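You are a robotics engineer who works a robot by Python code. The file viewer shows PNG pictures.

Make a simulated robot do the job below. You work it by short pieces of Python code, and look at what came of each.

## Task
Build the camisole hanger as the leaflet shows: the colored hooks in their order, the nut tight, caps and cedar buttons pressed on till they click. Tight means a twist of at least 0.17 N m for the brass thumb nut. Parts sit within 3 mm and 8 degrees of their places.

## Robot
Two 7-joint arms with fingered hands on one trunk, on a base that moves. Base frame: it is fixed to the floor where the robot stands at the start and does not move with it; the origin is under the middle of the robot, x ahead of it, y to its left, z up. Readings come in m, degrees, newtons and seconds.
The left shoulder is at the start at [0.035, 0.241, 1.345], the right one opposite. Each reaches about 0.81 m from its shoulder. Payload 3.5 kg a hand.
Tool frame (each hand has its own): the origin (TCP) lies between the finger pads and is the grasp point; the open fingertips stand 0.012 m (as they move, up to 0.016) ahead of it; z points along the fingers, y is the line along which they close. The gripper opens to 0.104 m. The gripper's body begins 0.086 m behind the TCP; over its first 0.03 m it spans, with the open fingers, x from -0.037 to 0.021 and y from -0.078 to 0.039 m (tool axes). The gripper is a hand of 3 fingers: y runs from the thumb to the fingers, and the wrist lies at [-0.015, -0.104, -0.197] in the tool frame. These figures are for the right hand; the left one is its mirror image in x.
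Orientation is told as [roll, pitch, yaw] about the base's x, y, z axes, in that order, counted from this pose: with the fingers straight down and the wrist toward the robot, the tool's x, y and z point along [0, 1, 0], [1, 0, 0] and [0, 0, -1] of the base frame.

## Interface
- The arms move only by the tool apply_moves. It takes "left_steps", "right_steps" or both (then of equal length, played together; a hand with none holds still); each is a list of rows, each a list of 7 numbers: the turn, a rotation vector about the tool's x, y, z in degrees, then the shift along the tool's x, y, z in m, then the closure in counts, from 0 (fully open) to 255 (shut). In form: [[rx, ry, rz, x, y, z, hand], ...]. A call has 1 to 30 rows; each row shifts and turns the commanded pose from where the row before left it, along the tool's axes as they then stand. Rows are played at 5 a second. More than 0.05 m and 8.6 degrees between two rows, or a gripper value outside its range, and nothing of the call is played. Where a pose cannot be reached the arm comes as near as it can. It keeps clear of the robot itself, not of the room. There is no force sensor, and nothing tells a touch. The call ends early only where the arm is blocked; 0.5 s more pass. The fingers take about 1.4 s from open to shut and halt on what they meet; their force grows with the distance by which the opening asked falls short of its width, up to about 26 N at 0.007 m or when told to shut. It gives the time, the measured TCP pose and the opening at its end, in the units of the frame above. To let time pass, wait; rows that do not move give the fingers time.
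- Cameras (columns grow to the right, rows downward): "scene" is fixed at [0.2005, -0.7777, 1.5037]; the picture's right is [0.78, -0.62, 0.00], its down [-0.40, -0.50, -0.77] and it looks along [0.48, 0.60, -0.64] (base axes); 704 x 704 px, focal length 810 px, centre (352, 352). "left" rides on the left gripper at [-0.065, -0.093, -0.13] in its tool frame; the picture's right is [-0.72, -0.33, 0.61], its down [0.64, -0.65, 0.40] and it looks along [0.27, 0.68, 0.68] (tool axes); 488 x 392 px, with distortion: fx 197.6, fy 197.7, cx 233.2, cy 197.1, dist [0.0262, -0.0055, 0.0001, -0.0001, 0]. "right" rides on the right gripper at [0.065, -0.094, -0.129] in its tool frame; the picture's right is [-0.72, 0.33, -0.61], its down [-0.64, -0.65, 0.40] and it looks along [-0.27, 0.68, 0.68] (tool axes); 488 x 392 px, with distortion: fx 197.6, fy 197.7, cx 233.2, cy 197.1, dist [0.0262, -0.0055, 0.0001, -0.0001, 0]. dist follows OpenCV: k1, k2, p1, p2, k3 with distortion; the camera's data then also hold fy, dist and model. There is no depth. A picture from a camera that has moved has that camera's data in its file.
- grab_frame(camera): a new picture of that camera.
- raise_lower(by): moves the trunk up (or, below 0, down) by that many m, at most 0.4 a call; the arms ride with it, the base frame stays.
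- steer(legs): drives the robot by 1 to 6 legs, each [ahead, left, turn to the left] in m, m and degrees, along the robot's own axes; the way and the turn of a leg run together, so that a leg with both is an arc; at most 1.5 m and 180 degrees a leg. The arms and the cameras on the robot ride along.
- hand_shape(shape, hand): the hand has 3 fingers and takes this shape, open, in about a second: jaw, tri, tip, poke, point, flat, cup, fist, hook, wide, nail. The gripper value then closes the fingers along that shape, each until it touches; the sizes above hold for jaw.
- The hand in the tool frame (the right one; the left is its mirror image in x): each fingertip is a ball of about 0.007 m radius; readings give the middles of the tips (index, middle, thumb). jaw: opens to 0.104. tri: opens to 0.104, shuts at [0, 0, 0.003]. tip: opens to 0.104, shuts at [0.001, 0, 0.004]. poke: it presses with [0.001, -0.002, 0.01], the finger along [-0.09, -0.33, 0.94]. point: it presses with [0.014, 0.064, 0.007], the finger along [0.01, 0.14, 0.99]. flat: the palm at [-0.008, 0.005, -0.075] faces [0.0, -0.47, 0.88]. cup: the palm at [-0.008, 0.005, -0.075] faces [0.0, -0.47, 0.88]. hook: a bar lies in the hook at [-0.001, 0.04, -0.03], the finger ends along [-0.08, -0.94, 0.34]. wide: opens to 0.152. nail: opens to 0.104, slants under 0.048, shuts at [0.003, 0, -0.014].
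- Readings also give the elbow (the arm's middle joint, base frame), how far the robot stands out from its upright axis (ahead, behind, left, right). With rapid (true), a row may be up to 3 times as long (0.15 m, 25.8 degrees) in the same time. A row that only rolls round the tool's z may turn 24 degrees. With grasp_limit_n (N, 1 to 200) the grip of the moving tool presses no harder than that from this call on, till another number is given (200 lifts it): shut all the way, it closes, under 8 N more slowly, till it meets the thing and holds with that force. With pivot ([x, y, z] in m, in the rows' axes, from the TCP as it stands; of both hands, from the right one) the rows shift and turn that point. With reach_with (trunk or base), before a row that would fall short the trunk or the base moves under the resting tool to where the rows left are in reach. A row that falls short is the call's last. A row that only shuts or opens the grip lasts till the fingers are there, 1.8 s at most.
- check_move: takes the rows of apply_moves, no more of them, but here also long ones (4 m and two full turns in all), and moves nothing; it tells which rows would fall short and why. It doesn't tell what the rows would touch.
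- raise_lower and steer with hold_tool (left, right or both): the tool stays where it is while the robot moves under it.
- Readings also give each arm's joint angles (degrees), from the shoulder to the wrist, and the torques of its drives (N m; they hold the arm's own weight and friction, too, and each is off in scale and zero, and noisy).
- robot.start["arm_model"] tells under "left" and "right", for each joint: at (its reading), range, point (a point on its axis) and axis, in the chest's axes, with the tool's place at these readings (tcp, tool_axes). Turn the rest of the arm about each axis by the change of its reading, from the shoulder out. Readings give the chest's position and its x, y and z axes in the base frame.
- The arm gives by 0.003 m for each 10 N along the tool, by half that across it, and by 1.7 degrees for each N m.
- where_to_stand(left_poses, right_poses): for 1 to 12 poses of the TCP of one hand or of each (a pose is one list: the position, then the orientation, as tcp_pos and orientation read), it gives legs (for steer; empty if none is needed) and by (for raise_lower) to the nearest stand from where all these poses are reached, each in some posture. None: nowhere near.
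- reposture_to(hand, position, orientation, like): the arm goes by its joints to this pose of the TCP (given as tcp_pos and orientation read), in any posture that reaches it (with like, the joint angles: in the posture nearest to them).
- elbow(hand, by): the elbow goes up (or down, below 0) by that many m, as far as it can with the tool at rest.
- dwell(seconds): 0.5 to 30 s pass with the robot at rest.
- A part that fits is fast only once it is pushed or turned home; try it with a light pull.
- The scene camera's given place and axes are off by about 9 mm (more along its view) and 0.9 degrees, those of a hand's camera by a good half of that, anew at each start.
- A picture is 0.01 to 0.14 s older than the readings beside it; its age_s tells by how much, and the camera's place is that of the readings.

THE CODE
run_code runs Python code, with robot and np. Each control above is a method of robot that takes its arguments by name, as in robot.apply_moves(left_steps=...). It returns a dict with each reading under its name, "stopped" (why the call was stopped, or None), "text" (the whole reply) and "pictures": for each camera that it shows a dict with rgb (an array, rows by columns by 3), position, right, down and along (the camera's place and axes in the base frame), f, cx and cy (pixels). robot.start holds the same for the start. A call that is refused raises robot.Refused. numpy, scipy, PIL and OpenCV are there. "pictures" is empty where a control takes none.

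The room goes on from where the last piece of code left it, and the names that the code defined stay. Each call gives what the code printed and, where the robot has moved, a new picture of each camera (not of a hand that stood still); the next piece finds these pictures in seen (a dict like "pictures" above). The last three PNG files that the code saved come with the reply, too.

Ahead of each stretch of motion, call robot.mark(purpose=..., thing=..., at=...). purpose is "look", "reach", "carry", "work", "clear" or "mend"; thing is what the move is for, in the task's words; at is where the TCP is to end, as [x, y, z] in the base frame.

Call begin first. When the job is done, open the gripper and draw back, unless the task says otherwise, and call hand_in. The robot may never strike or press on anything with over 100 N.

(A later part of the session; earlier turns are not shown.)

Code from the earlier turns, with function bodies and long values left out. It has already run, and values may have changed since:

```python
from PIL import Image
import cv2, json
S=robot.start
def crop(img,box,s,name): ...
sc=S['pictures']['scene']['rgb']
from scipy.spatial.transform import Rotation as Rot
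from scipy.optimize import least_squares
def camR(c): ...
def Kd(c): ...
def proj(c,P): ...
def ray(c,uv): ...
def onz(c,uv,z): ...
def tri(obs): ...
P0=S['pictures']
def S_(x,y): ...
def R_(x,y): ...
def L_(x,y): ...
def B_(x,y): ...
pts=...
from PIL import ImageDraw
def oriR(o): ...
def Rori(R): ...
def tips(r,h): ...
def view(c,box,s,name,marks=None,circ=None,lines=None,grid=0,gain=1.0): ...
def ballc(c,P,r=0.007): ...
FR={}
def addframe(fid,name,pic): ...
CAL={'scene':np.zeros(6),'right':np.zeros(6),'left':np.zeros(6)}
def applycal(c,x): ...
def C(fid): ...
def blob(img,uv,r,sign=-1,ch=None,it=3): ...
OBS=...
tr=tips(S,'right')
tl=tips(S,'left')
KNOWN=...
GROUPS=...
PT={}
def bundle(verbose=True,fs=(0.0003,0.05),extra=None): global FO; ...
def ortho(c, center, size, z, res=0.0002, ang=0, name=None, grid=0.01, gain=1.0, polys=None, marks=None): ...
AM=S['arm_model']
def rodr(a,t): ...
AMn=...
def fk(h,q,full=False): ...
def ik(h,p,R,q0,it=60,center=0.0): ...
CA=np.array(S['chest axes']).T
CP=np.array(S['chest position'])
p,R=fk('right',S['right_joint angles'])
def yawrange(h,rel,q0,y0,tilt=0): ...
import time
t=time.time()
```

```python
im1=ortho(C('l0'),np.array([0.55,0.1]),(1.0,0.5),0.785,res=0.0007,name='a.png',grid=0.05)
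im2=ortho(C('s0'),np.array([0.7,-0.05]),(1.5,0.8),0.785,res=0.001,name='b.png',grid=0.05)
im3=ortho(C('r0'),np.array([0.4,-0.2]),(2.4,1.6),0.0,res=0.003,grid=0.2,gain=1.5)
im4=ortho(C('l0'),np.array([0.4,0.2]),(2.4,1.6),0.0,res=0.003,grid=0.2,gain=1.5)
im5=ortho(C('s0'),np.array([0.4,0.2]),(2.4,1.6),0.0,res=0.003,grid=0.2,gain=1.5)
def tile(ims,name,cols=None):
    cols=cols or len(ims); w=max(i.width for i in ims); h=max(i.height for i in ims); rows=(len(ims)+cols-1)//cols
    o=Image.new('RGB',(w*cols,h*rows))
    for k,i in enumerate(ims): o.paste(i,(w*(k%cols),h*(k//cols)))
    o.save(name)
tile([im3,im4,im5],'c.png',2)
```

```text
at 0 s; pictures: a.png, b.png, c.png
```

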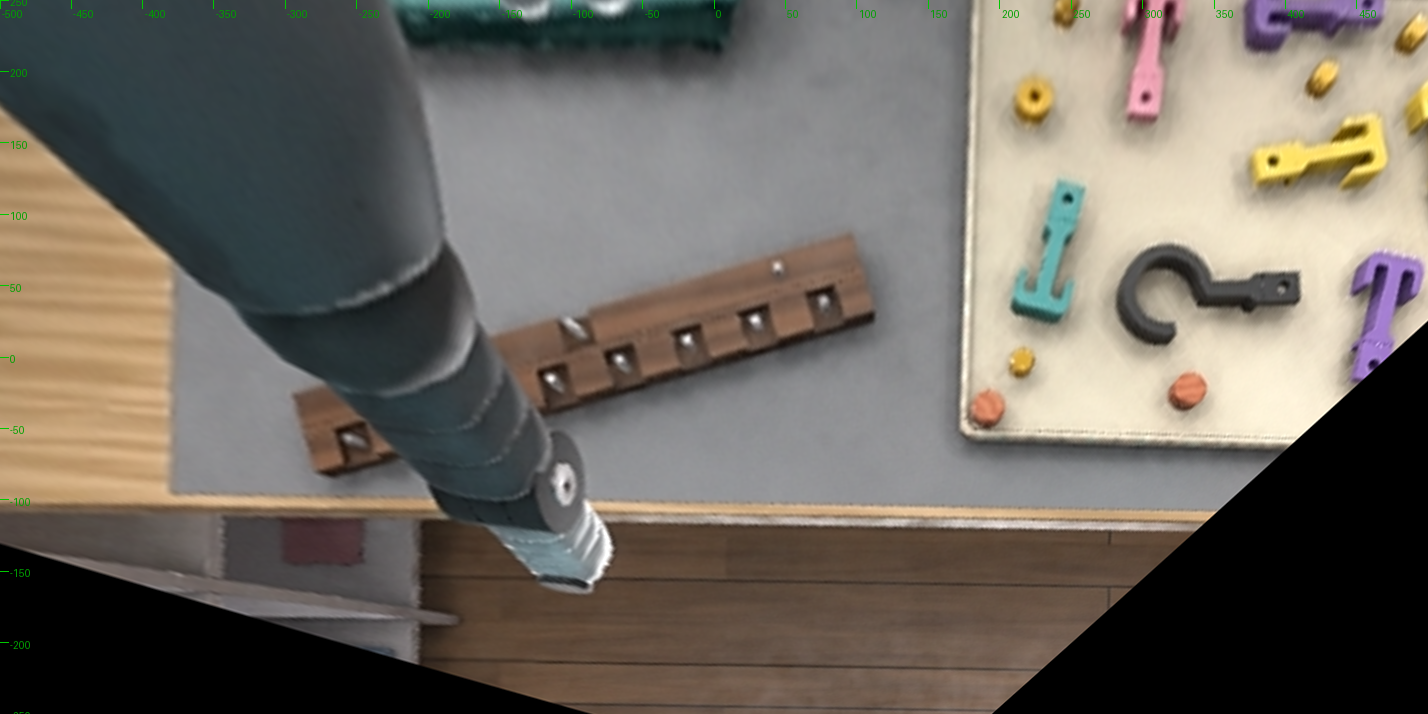

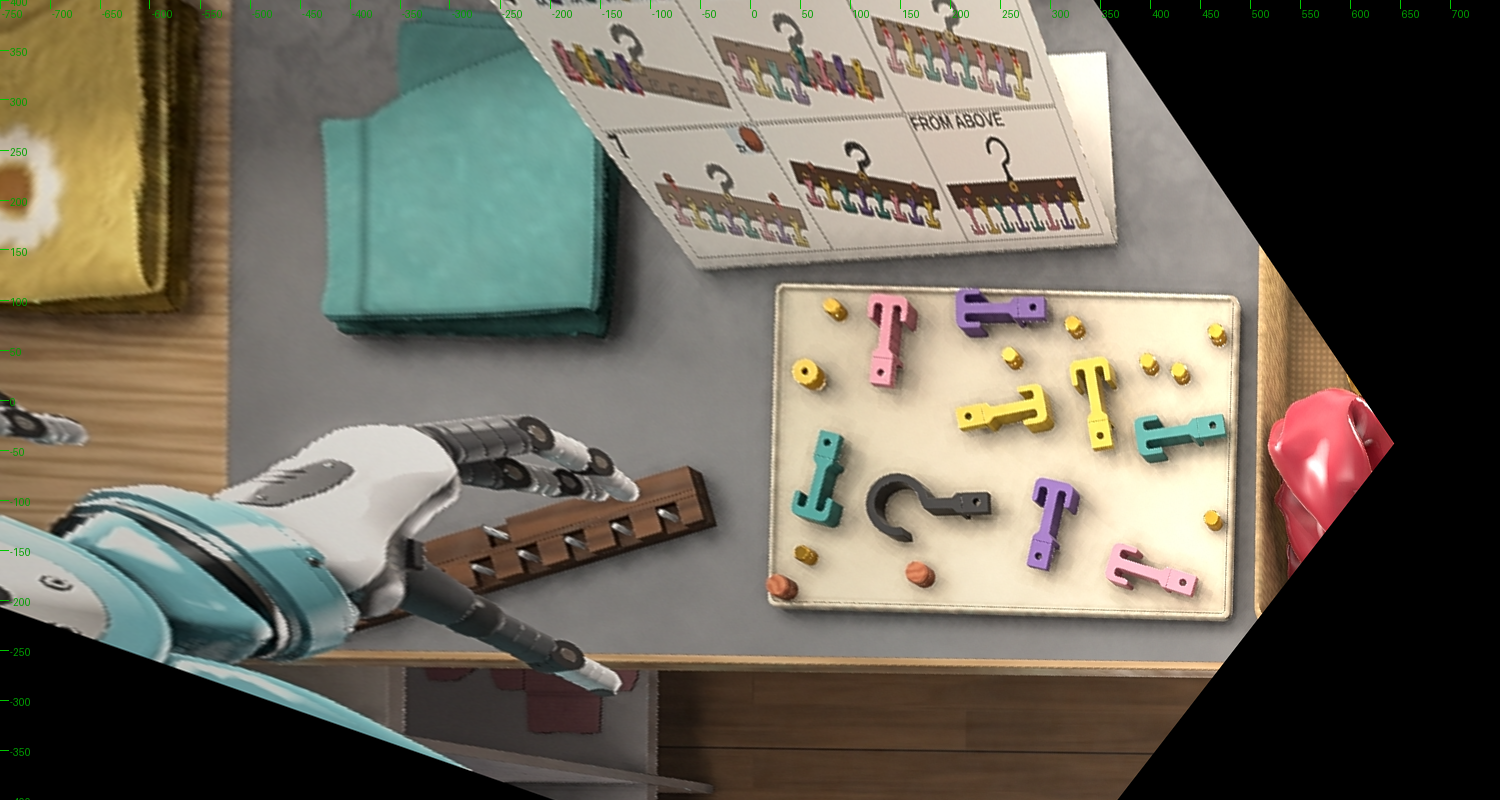

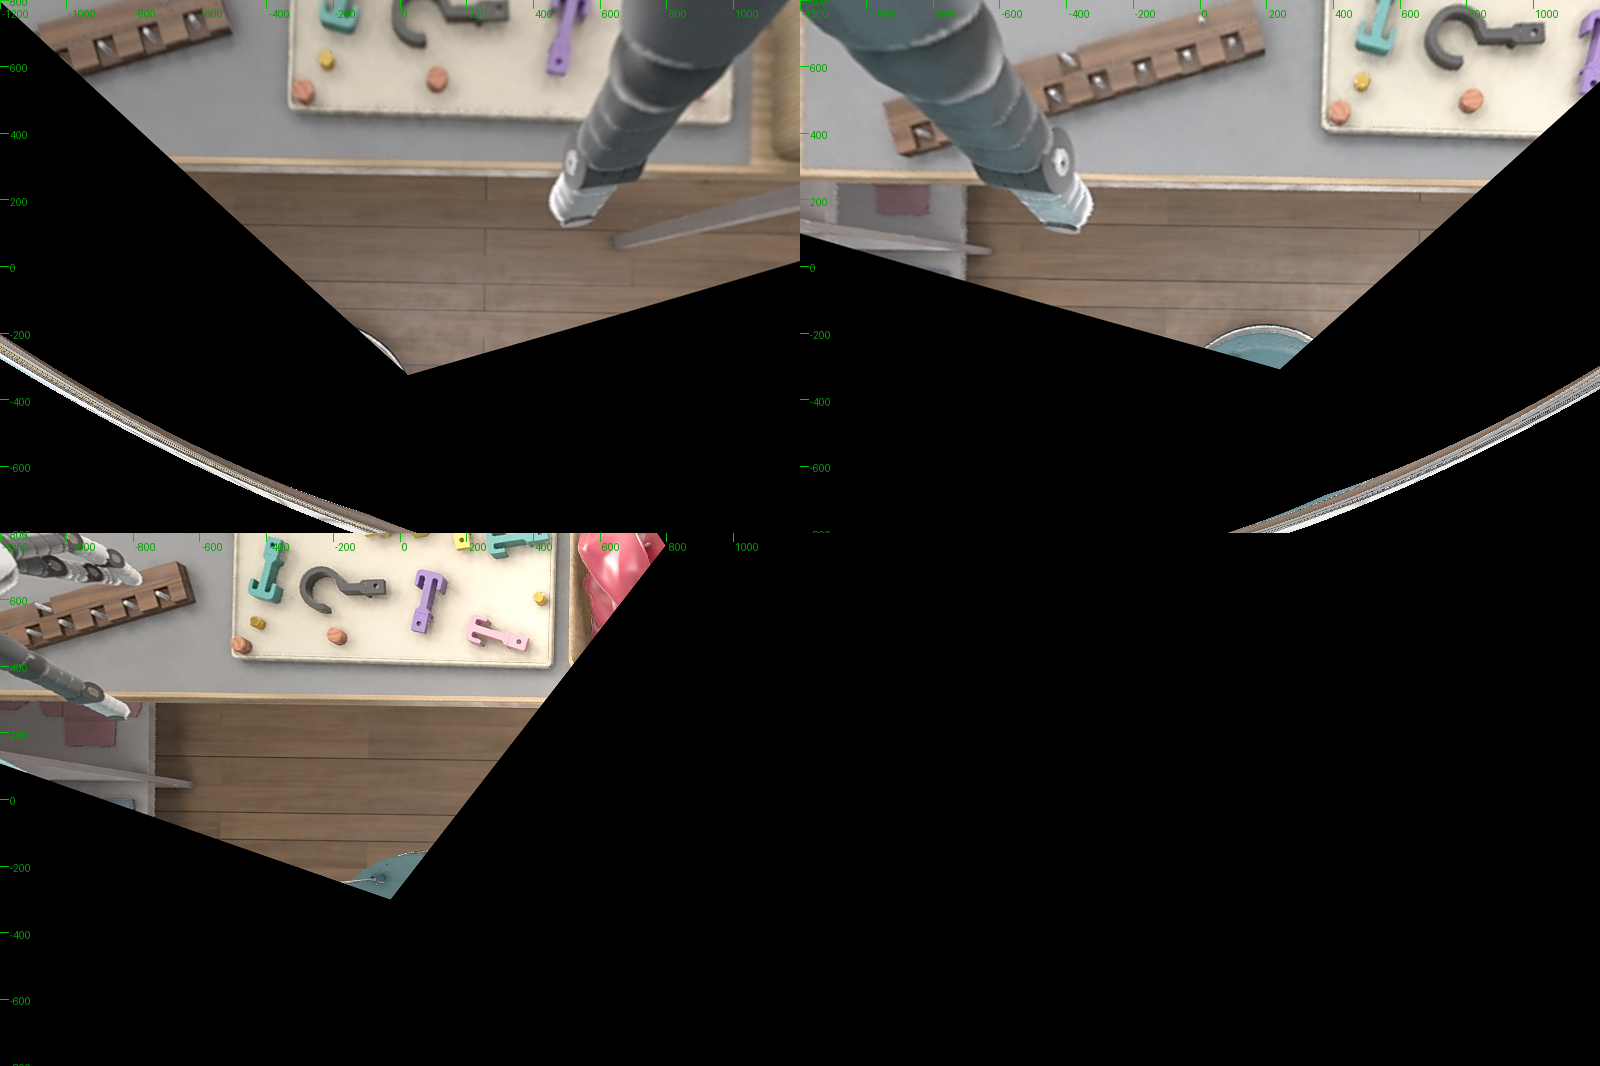

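```python
def px2xy(x,y): return np.array([0.645+(1028/2-y)*0.00035,-0.31-(x-1542/2)*0.00035])
HK={'tealA':-12.6,'pinkA':174.7,'purA':-90,'yelA':98.9,'yelB':189,'tealB':-82,'purB':168.5,'pinkB':-105,'black':-88}
def dirv(a): return np.array([np.cos(np.radians(a)),np.sin(np.radians(a)),0])
picks={k:(PT[k]-0.037*dirv(a),y) for (k,a),y in zip(HK.items(),[77,-95,0,189,-81,8,-101.5,-15,182])}
capsxy={'c1':px2xy(224,820),'c2':px2xy(303,130),'c3':px2xy(800,266),'c4':px2xy(977,178),'c5':px2xy(1185,285),'c6':px2xy(1274,308),'c7':px2xy(1378,200),'c8':px2xy(1366,720)}
print({k:v.round(3) for k,v in capsxy.items()})
poses=dict(picks)
poses.update({'p1':(np.array([.516,.32,.8]),90),'p2':(np.array([.516,.273,.8]),90),'p4':(np.array([.516,.178,.8]),90),'p8':(np.array([.516,-.012,.8]),90),'pb':(np.array([.615,.154,.8]),90),
'cap1':(np.array([.553,.32,.8]),60),'c7':(np.r_[capsxy['c7'],.8],-25),'c4':(np.r_[capsxy['c4'],.8],-10)})
def best(h,p,R,n=6):
    b=None; rg=AMn[h]['rg']; rs=np.random.RandomState(0)
    for i in range(n):
        q0=np.array([50,30,0,90,0,-60,0.])+(rs.randn(7)*np.array([25,30,40,20,60,30,70]) if i else 0)
        q,ok=ik(h,p,R,np.clip(q0,rg[:,0]+5,rg[:,1]-5),it=60,center=10)
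        if ok:
            m=np.minimum(q-rg[:,0],rg[:,1]-q).min()
            if b is None or m>b[0]: b=(m,q)
    return b
t=time.time()
for bx,by,cz in[(0.22,0.08,1.18),(0.22,0.03,1.18),(0.25,0.06,1.18),(0.18,0.05,1.15)]:
    cp=np.array([bx+0.0144,by,cz]); out={}
    for k,(p,y) in poses.items():
        b=best('right',CA.T@(p-cp),CA.T@oriR([0,0,y]),n=4); out[k]=None if b is None else (int(b[0]),int(b[1][3]))
    print(bx,by,cz,out)
print(time.time()-t)
```

```text
{'c1': array([ 0.538, -0.119]), 'c2': array([ 0.779, -0.146]), 'c3': array([ 0.732, -0.32 ]), 'c4': array([ 0.763, -0.382]), 'c5': array([ 0.725, -0.455]), 'c6': array([ 0.717, -0.486]), 'c7': array([ 0.755, -0.522]), 'c8': array([ 0.573, -0.518])}
0.22 0.08 1.18 {'tealA': (37, 105), 'pinkA': (10, 61), 'purA': (53, 79), 'yelA': (2, 37), 'yelB': (25, 85), 'tealB': (54, 74), 'purB': (13, 109), 'pinkB': (31, 112), 'black': (22, 81), 'p1': (6, 72), 'p2': (14, 84), 'p4': (27, 103), 'p8': (22, 121), 'pb': (27, 84), 'cap1': (4, 74), 'c7': (48, 50), 'c4': (55, 75)}
0.22 0.03 1.18 {'tealA': (36, 106), 'pinkA': (7, 57), 'purA': (50, 83), 'yelA': (2, 44), 'yelB': (22, 89), 'tealB': (54, 86), 'purB': (10, 112), 'pinkB': (22, 121), 'black': (22, 83), 'p1': None, 'p2': (6, 72), 'p4': (20, 94), 'p8': (24, 119), 'pb': (19, 76), 'cap1': None, 'c7': (58, 64), 'c4': (52, 82)}
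0.25 0.06 1.18 {'tealA': (31, 112), 'pinkA': (6, 72), 'purA': (51, 89), 'yelA': (2, 57), 'yelB': (22, 95), 'tealB': (53, 85), 'purB': (11, 117), 'pinkB': (24, 119), 'black': (22, 91), 'p1': (4, 72), 'p2': (12, 85), 'p4': (26, 105), 'p8': (17, 126), 'pb': (25, 89), 'cap1': (3, 74), 'c7': (59, 66), 'c4': (53, 87)}
0.18 0.05 1.15 {'tealA': (33, 99), 'pinkA': (11, 43), 'purA': (51, 72), 'yelA': None, 'yelB': (23, 79), 'tealB': (52, 75), 'purB': (9, 105), 'pinkB': (27, 116), 'black': (20, 72), 'p1': None, 'p2': (9, 72), 'p4': (23, 93), 'p8': (28, 115), 'pb': (21, 71), 'cap1': None, 'c7': (45, 47), 'c4': (52, 71)}
5.2891364097595215
at 0 s; pictures: none, as the robot has not moved
```

```python
def Rz(a): return Rot.from_euler('z',a,degrees=True).as_matrix()
for bx,by,hd,cz in[(0.2,0.07,15,1.18),(0.2,0.07,25,1.18),(0.2,0.04,25,1.22),(0.2,0.07,25,1.25),(0.17,0.05,30,1.2),(0.2,0.07,35,1.22)]:
    cp=np.array([bx,by,cz])+Rz(hd)@[0.0144,0,0]; A=Rz(hd)@CA; out={}
    for k,(p,y) in poses.items():
        b=best('right',A.T@(p-cp),A.T@oriR([0,0,y]),n=5); out[k]=None if b is None else (int(b[0]),int(b[1][3]))
    b=best('left',A.T@(np.array([.52,.35,.8])-cp),A.T@oriR([0,0,16]),n=4); out['L']=None if b is None else (int(b[0]),int(b[1][3]))
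    print(bx,by,hd,cz,out)
```

```text
0.2 0.07 15 1.18 {'tealA': (30, 113), 'pinkA': (13, 77), 'purA': (54, 89), 'yelA': (24, 59), 'yelB': (24, 95), 'tealB': (49, 81), 'purB': (13, 118), 'pinkB': (28, 115), 'black': (21, 92), 'p1': (16, 82), 'p2': (23, 93), 'p4': (32, 111), 'p8': (14, 129), 'pb': (39, 95), 'cap1': (14, 83), 'c7': (60, 62), 'c4': (57, 86), 'L': (15, 128)}
0.2 0.07 25 1.18 {'tealA': (23, 120), 'pinkA': (14, 89), 'purA': (47, 96), 'yelA': (25, 71), 'yelB': (26, 102), 'tealB': (41, 82), 'purB': (12, 123), 'pinkB': (30, 113), 'black': (25, 101), 'p1': (25, 93), 'p2': (32, 103), 'p4': (23, 120), 'p8': (7, 136), 'pb': (37, 106), 'cap1': (23, 93), 'c7': (51, 67), 'c4': (49, 91), 'L': (24, 119)}
0.2 0.04 25 1.22 {'tealA': (27, 116), 'pinkA': (15, 82), 'purA': (49, 94), 'yelA': (21, 68), 'yelB': (26, 100), 'tealB': (41, 84), 'purB': (14, 119), 'pinkB': (26, 114), 'black': (29, 97), 'p1': (19, 79), 'p2': (26, 91), 'p4': (34, 109), 'p8': (14, 129), 'pb': (42, 96), 'cap1': (16, 80), 'c7': (55, 69), 'c4': (50, 90), 'L': (30, 113)}
0.2 0.07 25 1.25 {'tealA': (34, 109), 'pinkA': (18, 79), 'purA': (55, 86), 'yelA': (26, 59), 'yelB': (33, 92), 'tealB': (48, 71), 'purB': (18, 112), 'pinkB': (28, 103), 'black': (24, 91), 'p1': (22, 82), 'p2': (28, 93), 'p4': (34, 109), 'p8': (19, 124), 'pb': (44, 96), 'cap1': (19, 83), 'c7': (51, 53), 'c4': (54, 81), 'L': (34, 109)}
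0.17 0.05 30 1.2 {'tealA': (28, 115), 'pinkA': (17, 83), 'purA': (52, 91), 'yelA': (23, 64), 'yelB': (28, 97), 'tealB': (41, 79), 'purB': (14, 119), 'pinkB': (27, 111), 'black': (26, 96), 'p1': (27, 86), 'p2': (33, 97), 'p4': (29, 114), 'p8': (12, 131), 'pb': (43, 100), 'cap1': (24, 87), 'c7': (54, 63), 'c4': (47, 87), 'L': (37, 105)}
0.2 0.07 35 1.22 {'tealA': (25, 118), 'pinkA': (16, 93), 'purA': (49, 94), 'yelA': (24, 73), 'yelB': (28, 100), 'tealB': (35, 73), 'purB': (17, 120), 'pinkB': (22, 103), 'black': (21, 101), 'p1': (32, 97), 'p2': (36, 107), 'p4': (21, 122), 'p8': (9, 134), 'pb': (33, 110), 'cap1': (28, 98), 'c7': (51, 60), 'c4': (48, 88), 'L': (34, 105)}
at 0 s; pictures: none, as the robot has not moved
```

```python
robot.mark(purpose='reach',thing='wooden bar of the hanger',at=[0.52,0.277,0.97])
r=robot.raise_lower(by=-0.125)
print(r['text'])
pl=robot.grab_frame(camera='left')['pictures']['left']; pr=robot.grab_frame(camera='right')['pictures']['right']; ps=robot.grab_frame(camera='scene')['pictures']['scene']
addframe('l1','left',pl); addframe('r1','right',pr); addframe('s1','scene',ps); R1=r
```

```text
clock: 2.1
left_tcp_pos: [0.4121, 0.0421, 0.9545]
left_orientation: [-0.2, 2.6, 0.1]
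left_grip_width: 0.1034
left_shape: jaw
left_fingertips: [[-0.0054, 0.0583, 0.003], [0.0114, 0.0586, 0.0039], [0.0005, -0.0592, 0.0032]]
left_joint angles: [25.0, -8.9, -35.5, 124.8, -18.0, -115.3, 25.2]
left_joint torques: [7.43, -4.27, -0.27, 3.13, -0.18, 0.53, 0.03]
left_elbow: [0.1779, 0.1769, 0.9458]
right_tcp_pos: [0.3872, -0.2459, 0.9463]
right_orientation: [0.1, 0.0, 0.1]
right_grip_width: 0.1036
right_shape: jaw
right_fingertips: [[0.0061, 0.0585, 0.0032], [-0.0106, 0.0591, 0.0042], [0.0001, -0.0586, 0.0022]]
right_joint angles: [11.2, 23.8, -4.9, 144.0, 17.8, -107.0, 22.9]
right_joint torques: [5.42, 2.56, 1.86, 3.3, -0.25, 0.76, 0.1]
right_elbow: [0.1104, -0.3605, 0.9449]
trunk travel left (down, up): [-0.315, 0.439]
robot x, y, heading: [-0.0006, 0.002, -0.1]
stands out: [0.49, 0.24, 0.301, 0.424]
chest position: [0.0407, -0.0004, 1.2216]
chest axes: [[0.9934, 0.0, -0.1151], [0.0, 1.0, -0.0001], [0.1151, 0.0001, 0.9934]]
at 2 s; pictures: scene, right, left
```

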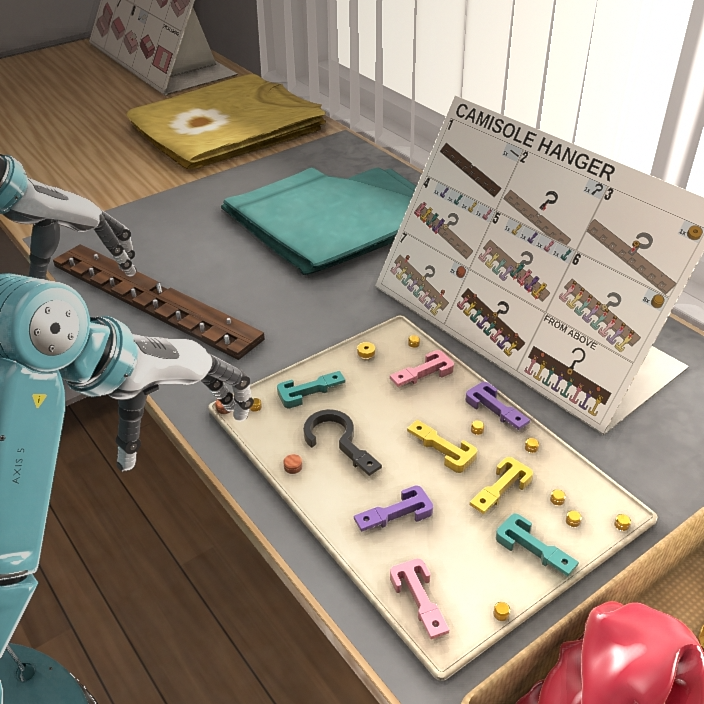

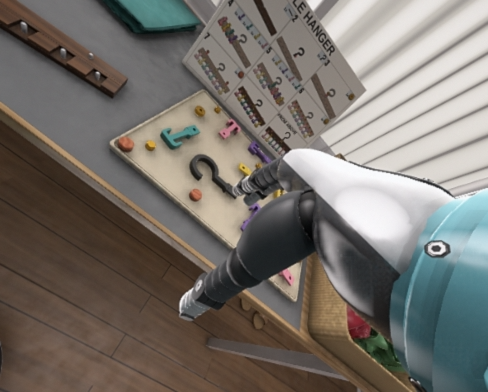

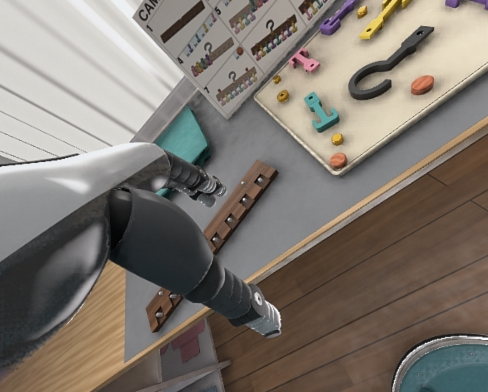

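```python
r=robot.steer(legs=[[0.173,0.008,28]])
print(r['text'])
NF=[2]
def snap(r,cams=('scene','right','left')):
    n=NF[0]; NF[0]+=1
    for c in cams:
        g=robot.grab_frame(camera=c); d=addframe(c[0]+str(n),c,g['pictures'][c]); d['rd']=r
    return n
print(snap(r)); R2=r
```

```text
clock: 4.0
left_tcp_pos: [0.508, 0.2779, 0.9534]
left_orientation: [-0.1, 2.6, 27.9]
left_grip_width: 0.1034
left_shape: jaw
left_fingertips: [[-0.0054, 0.0583, 0.003], [0.0114, 0.0586, 0.0039], [0.0005, -0.0592, 0.0032]]
left_joint angles: [24.9, -8.9, -35.5, 124.7, -18.0, -115.1, 25.3]
left_joint torques: [7.37, -4.26, 0.04, 3.46, -0.21, 0.51, 0.06]
left_elbow: [0.2364, 0.2851, 0.9463]
right_tcp_pos: [0.6207, 0.0111, 0.9452]
right_orientation: [0.0, 0.0, 28.1]
right_grip_width: 0.1036
right_shape: jaw
right_fingertips: [[0.0061, 0.0585, 0.0032], [-0.0106, 0.0591, 0.0042], [0.0001, -0.0586, 0.0022]]
right_joint angles: [11.2, 23.7, -5.0, 143.9, 17.8, -107.0, 22.9]
right_joint torques: [5.38, 2.46, 2.27, 3.78, -0.16, 0.77, 0.11]
right_elbow: [0.4301, -0.2182, 0.9454]
trunk travel left (down, up): [-0.315, 0.439]
robot x, y, heading: [0.161, 0.0501, 27.8]
stands out: [0.49, 0.24, 0.301, 0.424]
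chest position: [0.1995, 0.0686, 1.2202]
chest axes: [[0.8777, 0.4651, -0.1155], [-0.4682, 0.8836, 0.0002], [0.1021, 0.0539, 0.9933]]
2
at 4 s; pictures: scene, right, left
```

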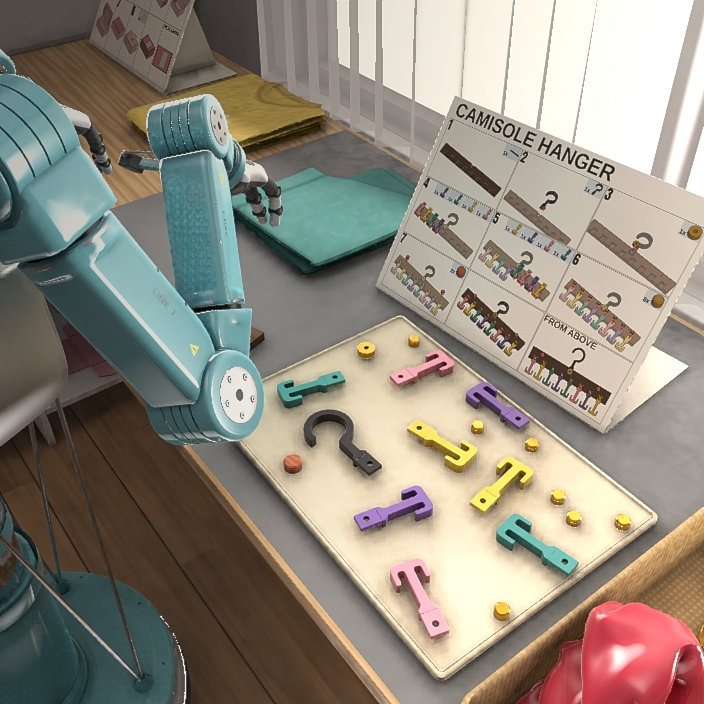

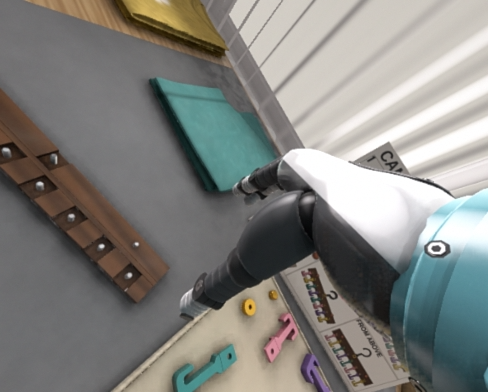

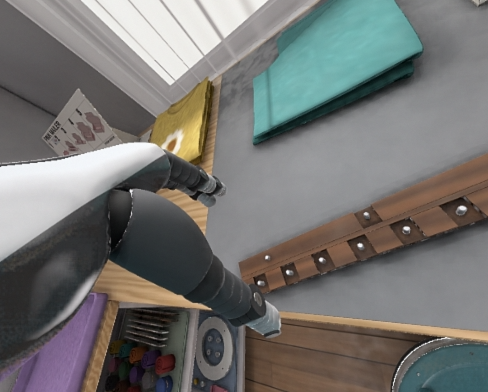

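```python
names=[n for n in PT]
def vis(c,P):
    P=np.atleast_2d(P); z=(P-c['position'])@c['along']; X=(P-c['position'])@camR(c).T
    ok=(z>0.02)&(np.hypot(X[:,0],X[:,1])/np.maximum(z,1e-6)<1.8); return proj(c,P)[ok]
AP=np.array([PT[n] for n in names])
view(C('r2'),(0,80,330,392),4.4,'a.png',marks=vis(C('r2'),AP),grid=20)
view(C('l2'),(225,140,488,310),6,'b.png',marks=vis(C('l2'),AP),grid=20)
view(C('s1'),(45,230,275,370),7,'c.png',marks=vis(C('s1'),AP),grid=20)
```

```text
at 4 s; pictures: a.png, b.png, c.png
```

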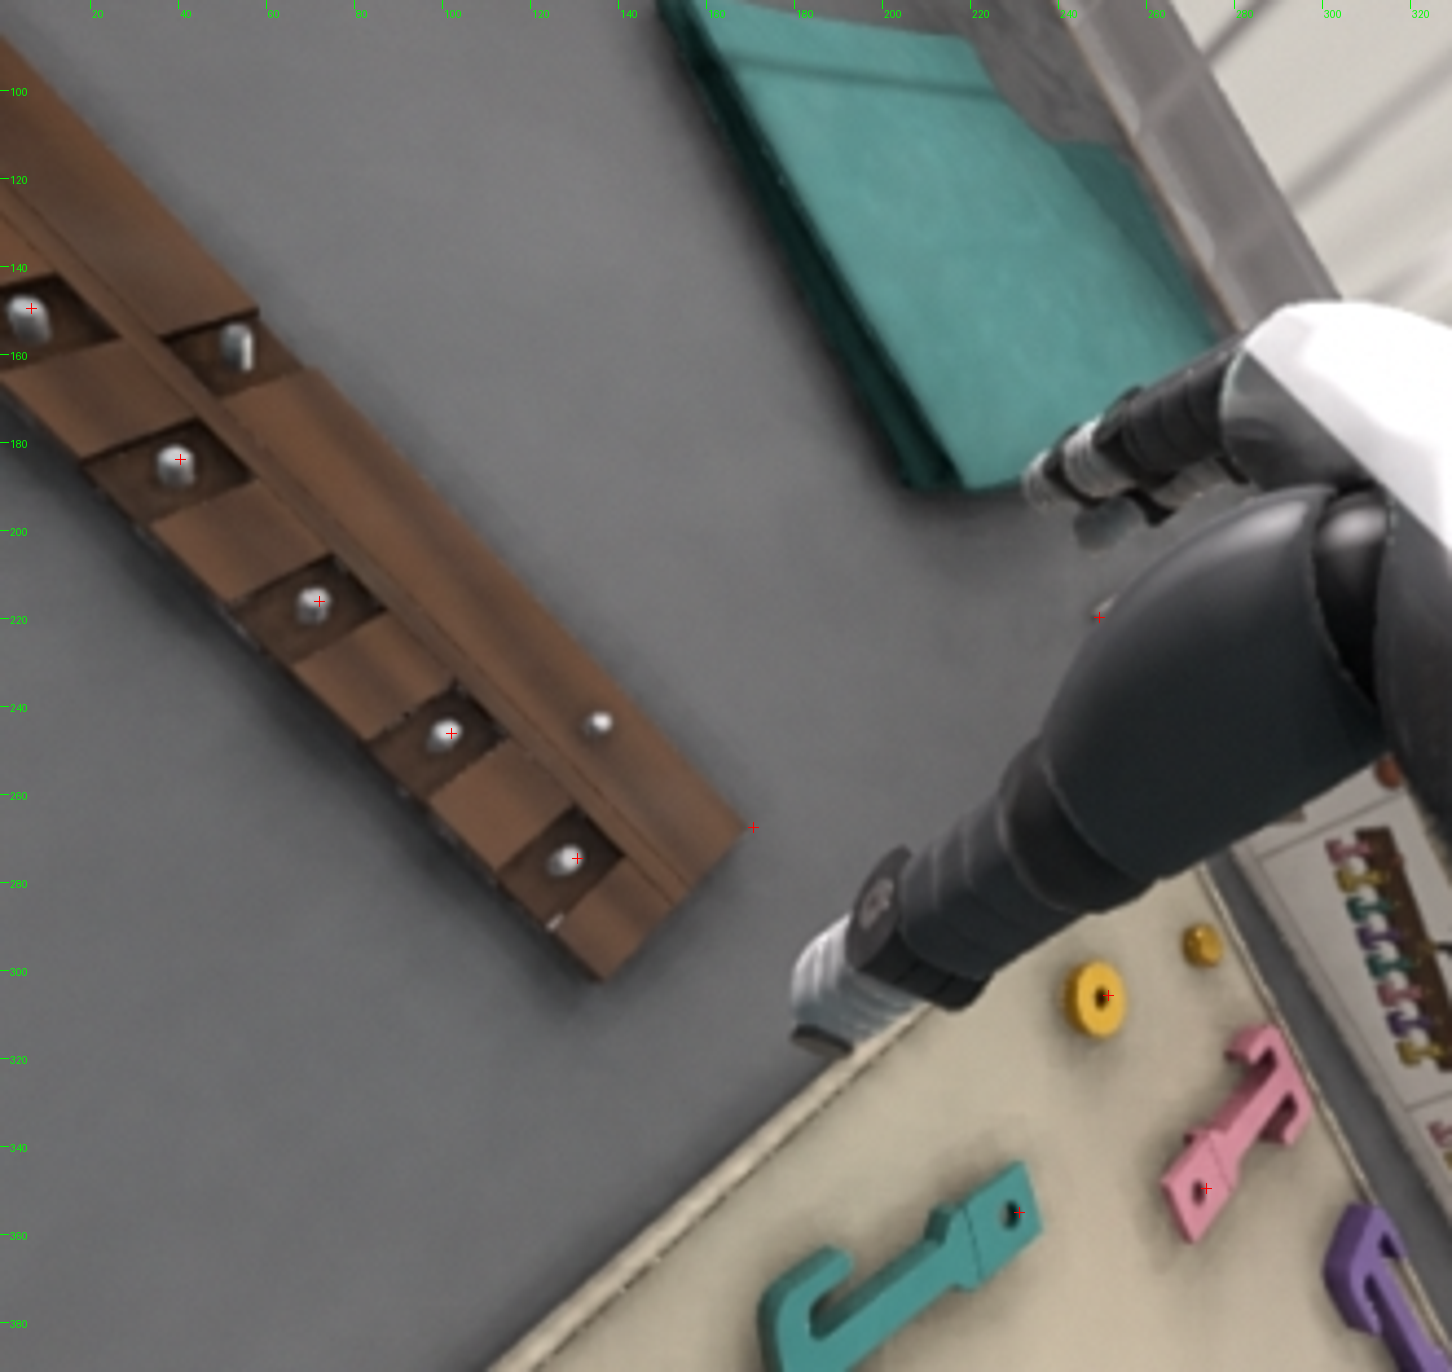

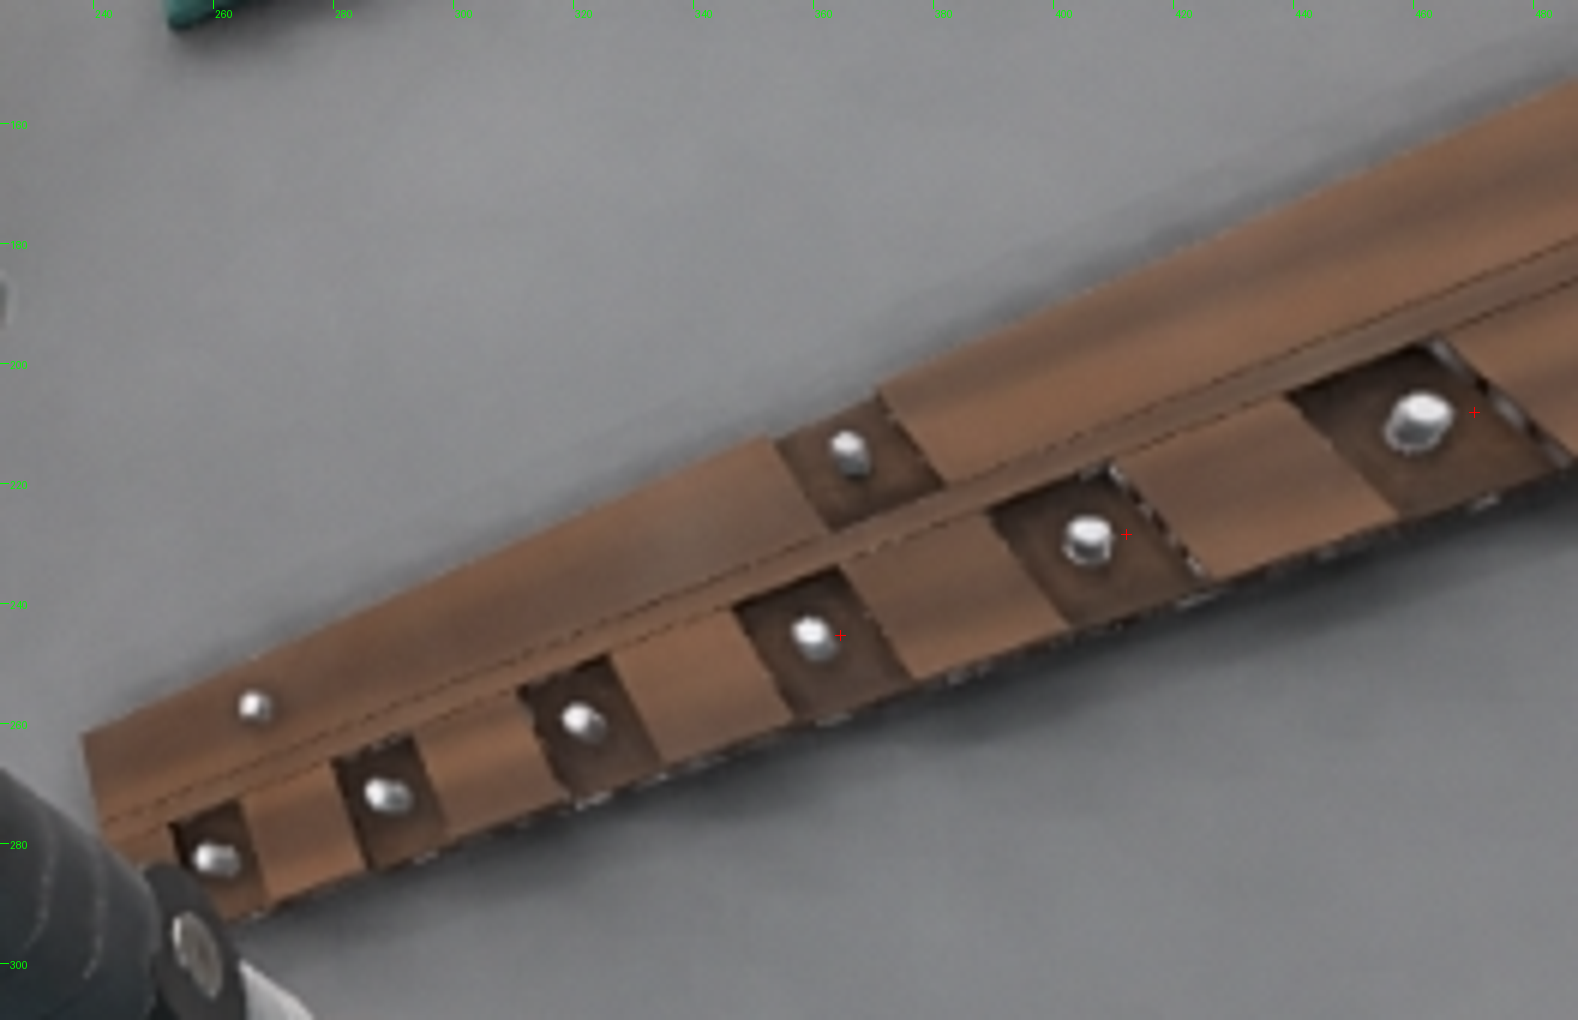

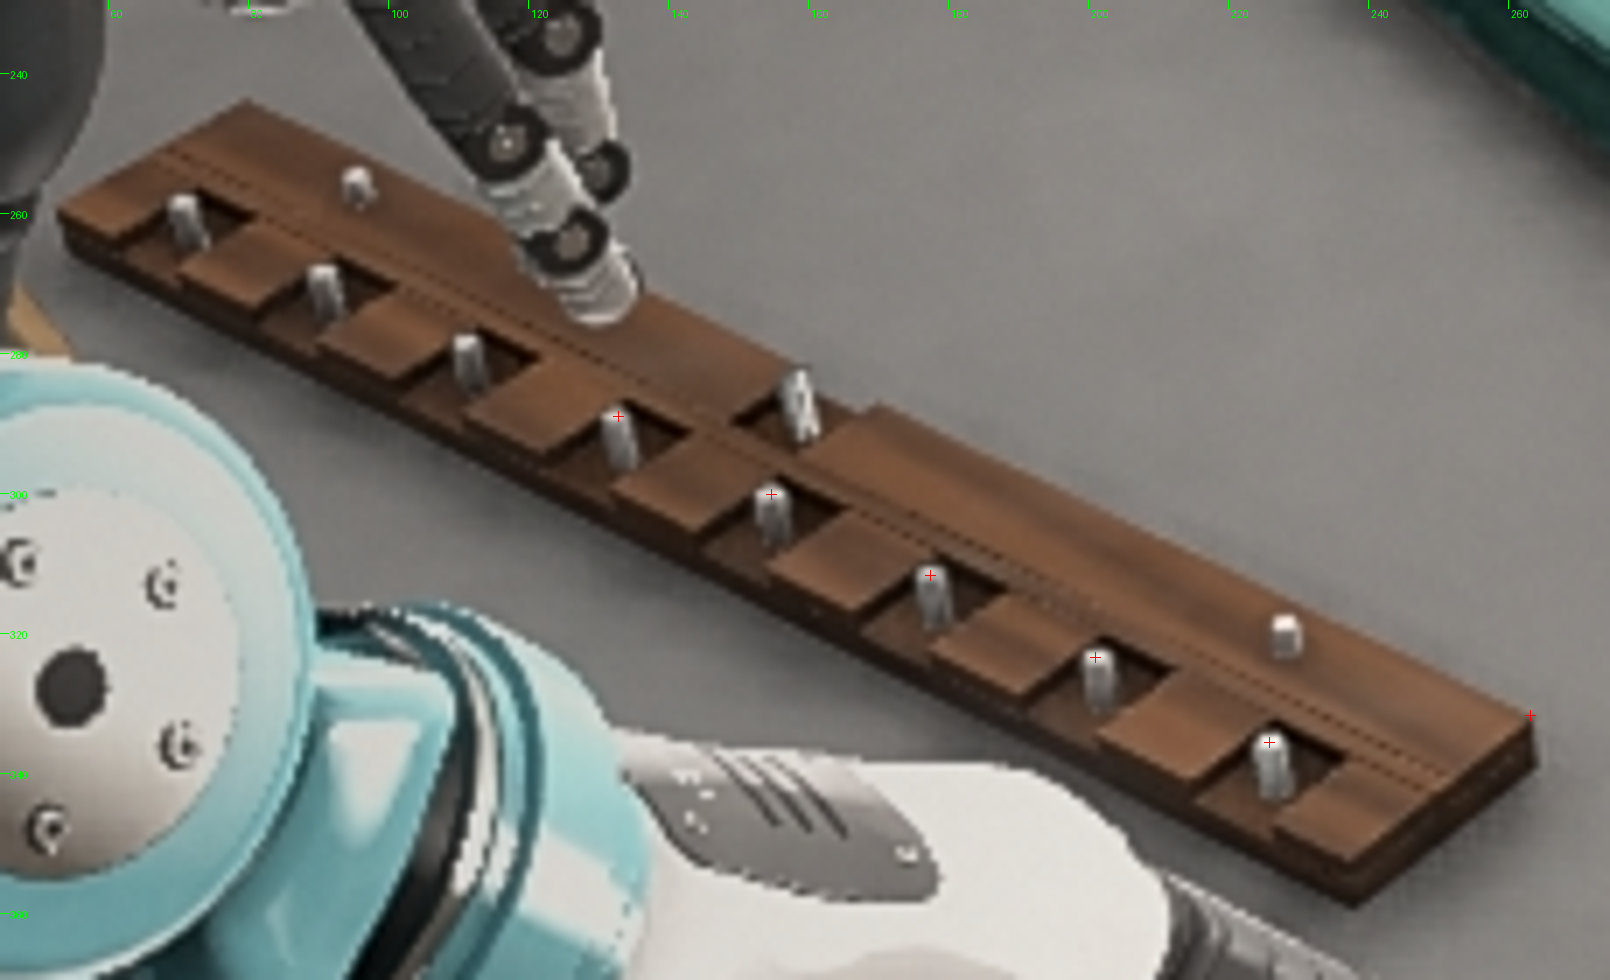

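```python
def V(box,s): return lambda x,y: np.array([box[0]+x/s-0.5,box[1]+y/s-0.5])
a=V((0,80),4.4); b=V((225,140),6); c=V((45,230),7)
for n,p in {'pin4':(25,308),'pin5':(175,458),'pin6':(314,598),'pin7':(448,731),'pin8':(570,857),'cp2':(600,721),'stud':(236,333),'barc2':(747,826),'barc':(604,982)}.items(): OBS.append(('r2',n,a(*p),0.5))
for n,p in {'pin1':(208,857),'pin2':(381,793),'pin3':(577,718),'pin4':(810,632),'pin5':(1089,532),'pin6':(1427,409),'cp1':(251,705),'stud':(847,445),'barc3':(80,734)}.items(): OBS.append(('l2',n,b(*p),0.5))
for n,p in {'pin1':(183,203),'pin2':(321,271),'pin3':(466,342),'cp1':(356,176),'cp2':(1285,623),'stud':(796,377),'barc3':(246,98),'barc4':(57,211),'barc':(1349,860)}.items(): OBS.append(('s1',n,c(*p),0.4))
def auto(f,ns,r=3.2,sig=0.3,maxd=3):
    cc=C(f)
    for n in ns:
        p=proj(cc,PT[n])[0]; q=blob(FR[f]['rgb'],p,r,it=5)
        print(f,n,(q-p).round(1))
        if np.hypot(*(q-p))<maxd: OBS.append((f,n,q,sig))
auto('r2',['nut','tealA','pinkA'],4.2)
auto('r1',['nut','tealA','pinkA'],2.9)
GROUPS['pintop']=['pin%d'%i for i in range(1,9)]; GROUPS['bartop']=['barc','barc2','barc3','barc4']; GROUPS['cp']=['cp1','cp2']
bundle(fs=(0.0005,0.08))
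view(C('l1'),(140,0,488,340),4,'a.png',marks=vis(C('l1'),[PT[n] for n in PT]),grid=20)
view(C('r1'),(0,0,310,300),4.5,'b.png',marks=vis(C('r1'),[PT[n] for n in PT]),grid=20)
```

```text
r2 nut [-1.7  0.8]
r2 tealA [-1.6  0.8]
r2 pinkA [-1.9  1.2]
r1 nut [-0.8  0.8]
r1 tealA [-0.9  0.7]
r1 pinkA [-0.8  0.6]
cost 21.8 n 128
scene [ -3.6   4.  -15.3] [-0.26 -1.07  0.06] sd [2.4 2.7 3.9] [0.17 0.13 0.17]
right [ 6.2 -0.6 -2.8] [-0.24 -0.49 -0.35] sd [1.2 1.1 1.7] [0.19 0.21 0.14]
left [ 0.7 -0.6  9.8] [-0.3  -0.06 -0.16] sd [1.3 1.1 1.8] [0.18 0.21 0.17]
barc [ 0.5749 -0.0121  0.7934] [1.5 1.1 1.9] [('r2', 0.0, -0.1), ('s1', -0.0, 0.1)]
barc2 [0.6278 0.0035 0.7934] [1.7 1.2 1.9] [('s0', 0.3, 0.1), ('r0', -0.2, 0.3), ('l0', -0.7, -0.1), ('r2', -0.1, 0.0)]
barc3 [0.5177 0.3878 0.7934] [1.5 2.  1.9] [('l2', 0.2, 0.3), ('s1', 0.1, -0.3)]
barc4 [0.464  0.369  0.7934] [1.5 2.4 1.9] [('s1', 0.0, -0.0)]
black [ 0.5869 -0.2877  0.8014] [2.  1.5 1.9] [('s0', -0.0, 0.2), ('r0', -0.4, -0.2), ('l0', -0.1, -0.4)]
cap1 [ 0.5396 -0.1125  0.7972] [1.8 1.5 2.4] [('s0', -0.1, 0.0), ('r0', 0.1, 0.1), ('l0', -0.1, 0.0)]
ced1 [ 0.5079 -0.0896  0.7983] [1.6 1.4 2. ] [('s0', -0.3, 0.3), ('r0', 0.3, -0.2), ('l0', -0.3, -0.1)]
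ced2 [ 0.5192 -0.2264  0.7983] [1.8 1.4 2. ] [('s0', -0.6, 0.3), ('r0', 0.6, 0.2), ('l0', -0.6, -0.5)]
cp1 [0.5208 0.3301 0.7998] [1.4 1.8 2. ] [('l2', 0.2, -0.1), ('s1', -0.1, -0.1)]
cp2 [0.6005 0.0536 0.7998] [1.5 1.2 2. ] [('r2', 0.1, -0.1), ('s1', -0.0, 0.2)]
lf_bl [ 8.276e-01 -3.000e-04  7.868e-01] [3.5 2.6 3.3] [('s0', 0.1, 0.2), ('r0', -0.2, -1.0), ('l0', 0.7, -0.1)]
lf_br [ 0.8569 -0.416   0.7821] [3.6 2.4 2.9] [('s0', -0.2, 0.4), ('l0', -0.9, -0.7)]
lf_tl [0.975  0.0063 1.0457] [3.8 2.4 2.2] [('s0', -0.0, -0.1), ('r0', 0.3, -0.0), ('l0', 0.2, 0.3)]
nut [ 0.7146 -0.1202  0.8009] [2.  1.3 1.9] [('s0', 0.1, -0.0), ('r0', -0.2, 0.1), ('l0', 0.2, 0.1), ('r2', 0.1, -0.0), ('r1', -0.0, -0.1)]
pin1 [0.4854 0.3443 0.7995] [1.3 1.7 1.8] [('l2', 0.0, 0.0), ('s1', 0.0, -0.0)]
pin2 [0.4986 0.2983 0.7995] [1.3 1.5 1.8] [('l2', -0.1, 0.0), ('s1', 0.1, 0.2)]
pin3 [0.5122 0.2527 0.7995] [1.3 1.4 1.8] [('l2', -0.0, 0.0), ('s1', 0.0, 0.1)]
pin4 [0.5256 0.2062 0.7995] [1.3 1.2 1.8] [('s0', -0.2, 0.3), ('l0', -0.3, 0.0), ('r2', 0.0, -0.2), ('l2', 0.2, -0.1)]
pin5 [0.5388 0.16   0.7995] [1.3 1.1 1.8] [('s0', -0.1, 0.2), ('l0', -0.3, -0.1), ('r2', -0.1, -0.1), ('l2', 0.1, -0.2)]
pin6 [0.5519 0.1139 0.7995] [1.3 1.1 1.8] [('s0', 0.1, 0.1), ('r0', -0.1, -0.0), ('l0', -0.7, -0.2), ('r2', 0.1, 0.2), ('l2', -0.1, 0.1)]
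pin7 [0.5655 0.0681 0.7995] [1.4 1.1 1.8] [('s0', 0.2, 0.0), ('r0', 0.3, -0.5), ('l0', -0.3, -0.5), ('r2', -0.2, 0.0)]
pin8 [0.5785 0.0223 0.7995] [1.5 1.1 1.8] [('s0', 0.0, 0.3), ('r0', 0.2, 0.1), ('l0', -0.9, 0.1), ('r2', -0.0, 0.1)]
pinkA [ 0.7131 -0.1946  0.8013] [2.1 1.4 1.9] [('s0', -0.1, 0.0), ('r0', -0.1, -0.0), ('l0', 0.2, 0.1), ('r2', 0.2, -0.1), ('r1', 0.1, 0.0)]
pinkB [ 0.508  -0.4896  0.8013] [2.  2.  1.9] [('s0', -0.0, -0.0)]
purA [ 0.7762 -0.3436  0.8013] [2.7 1.8 1.9] [('s0', -0.0, -0.1), ('l0', 0.2, -0.0)]
purB [ 0.5341 -0.3482  0.8014] [1.8 1.5 1.9] [('s0', -0.0, 0.1), ('r0', -0.0, 0.1), ('l0', -0.5, -0.2)]
stud [0.561  0.1917 0.8026] [1.3 1.2 1.9] [('r2', 0.2, 0.2), ('l2', -0.1, 0.1), ('s1', -0.2, -0.1)]
tealA [ 0.6453 -0.1423  0.8014] [1.8 1.2 1.9] [('s0', 0.3, -0.2), ('r0', -0.2, 0.2), ('l0', 0.1, 0.2), ('r2', -0.2, -0.0), ('r1', 0.1, 0.0)]
tealB [ 0.6613 -0.5185  0.8013] [2.6 2.2 1.9] [('s0', -0.0, -0.0)]
yelA [ 0.6703 -0.2801  0.8013] [2.1 1.5 1.9] [('s0', -0.0, -0.1), ('r0', 0.2, -0.1), ('l0', 0.1, 0.0)]
yelB [ 0.651  -0.4091  0.8013] [2.3 1.8 1.9] [('s0', -0.0, -0.1), ('r0', -0.0, 0.3), ('l0', -0.1, -0.1)]
known s0 [ 0.4 -0.4]
known s0 [ 0.4 -1. ]
known s0 [-0.5  0.3]
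known r0 [0.2 0.3]
known r0 [-0.5  0.2]
known l0 [-0.4 -1.1]
known l0 [0.1 0.6]
at 4 s; pictures: a.png, b.png
```

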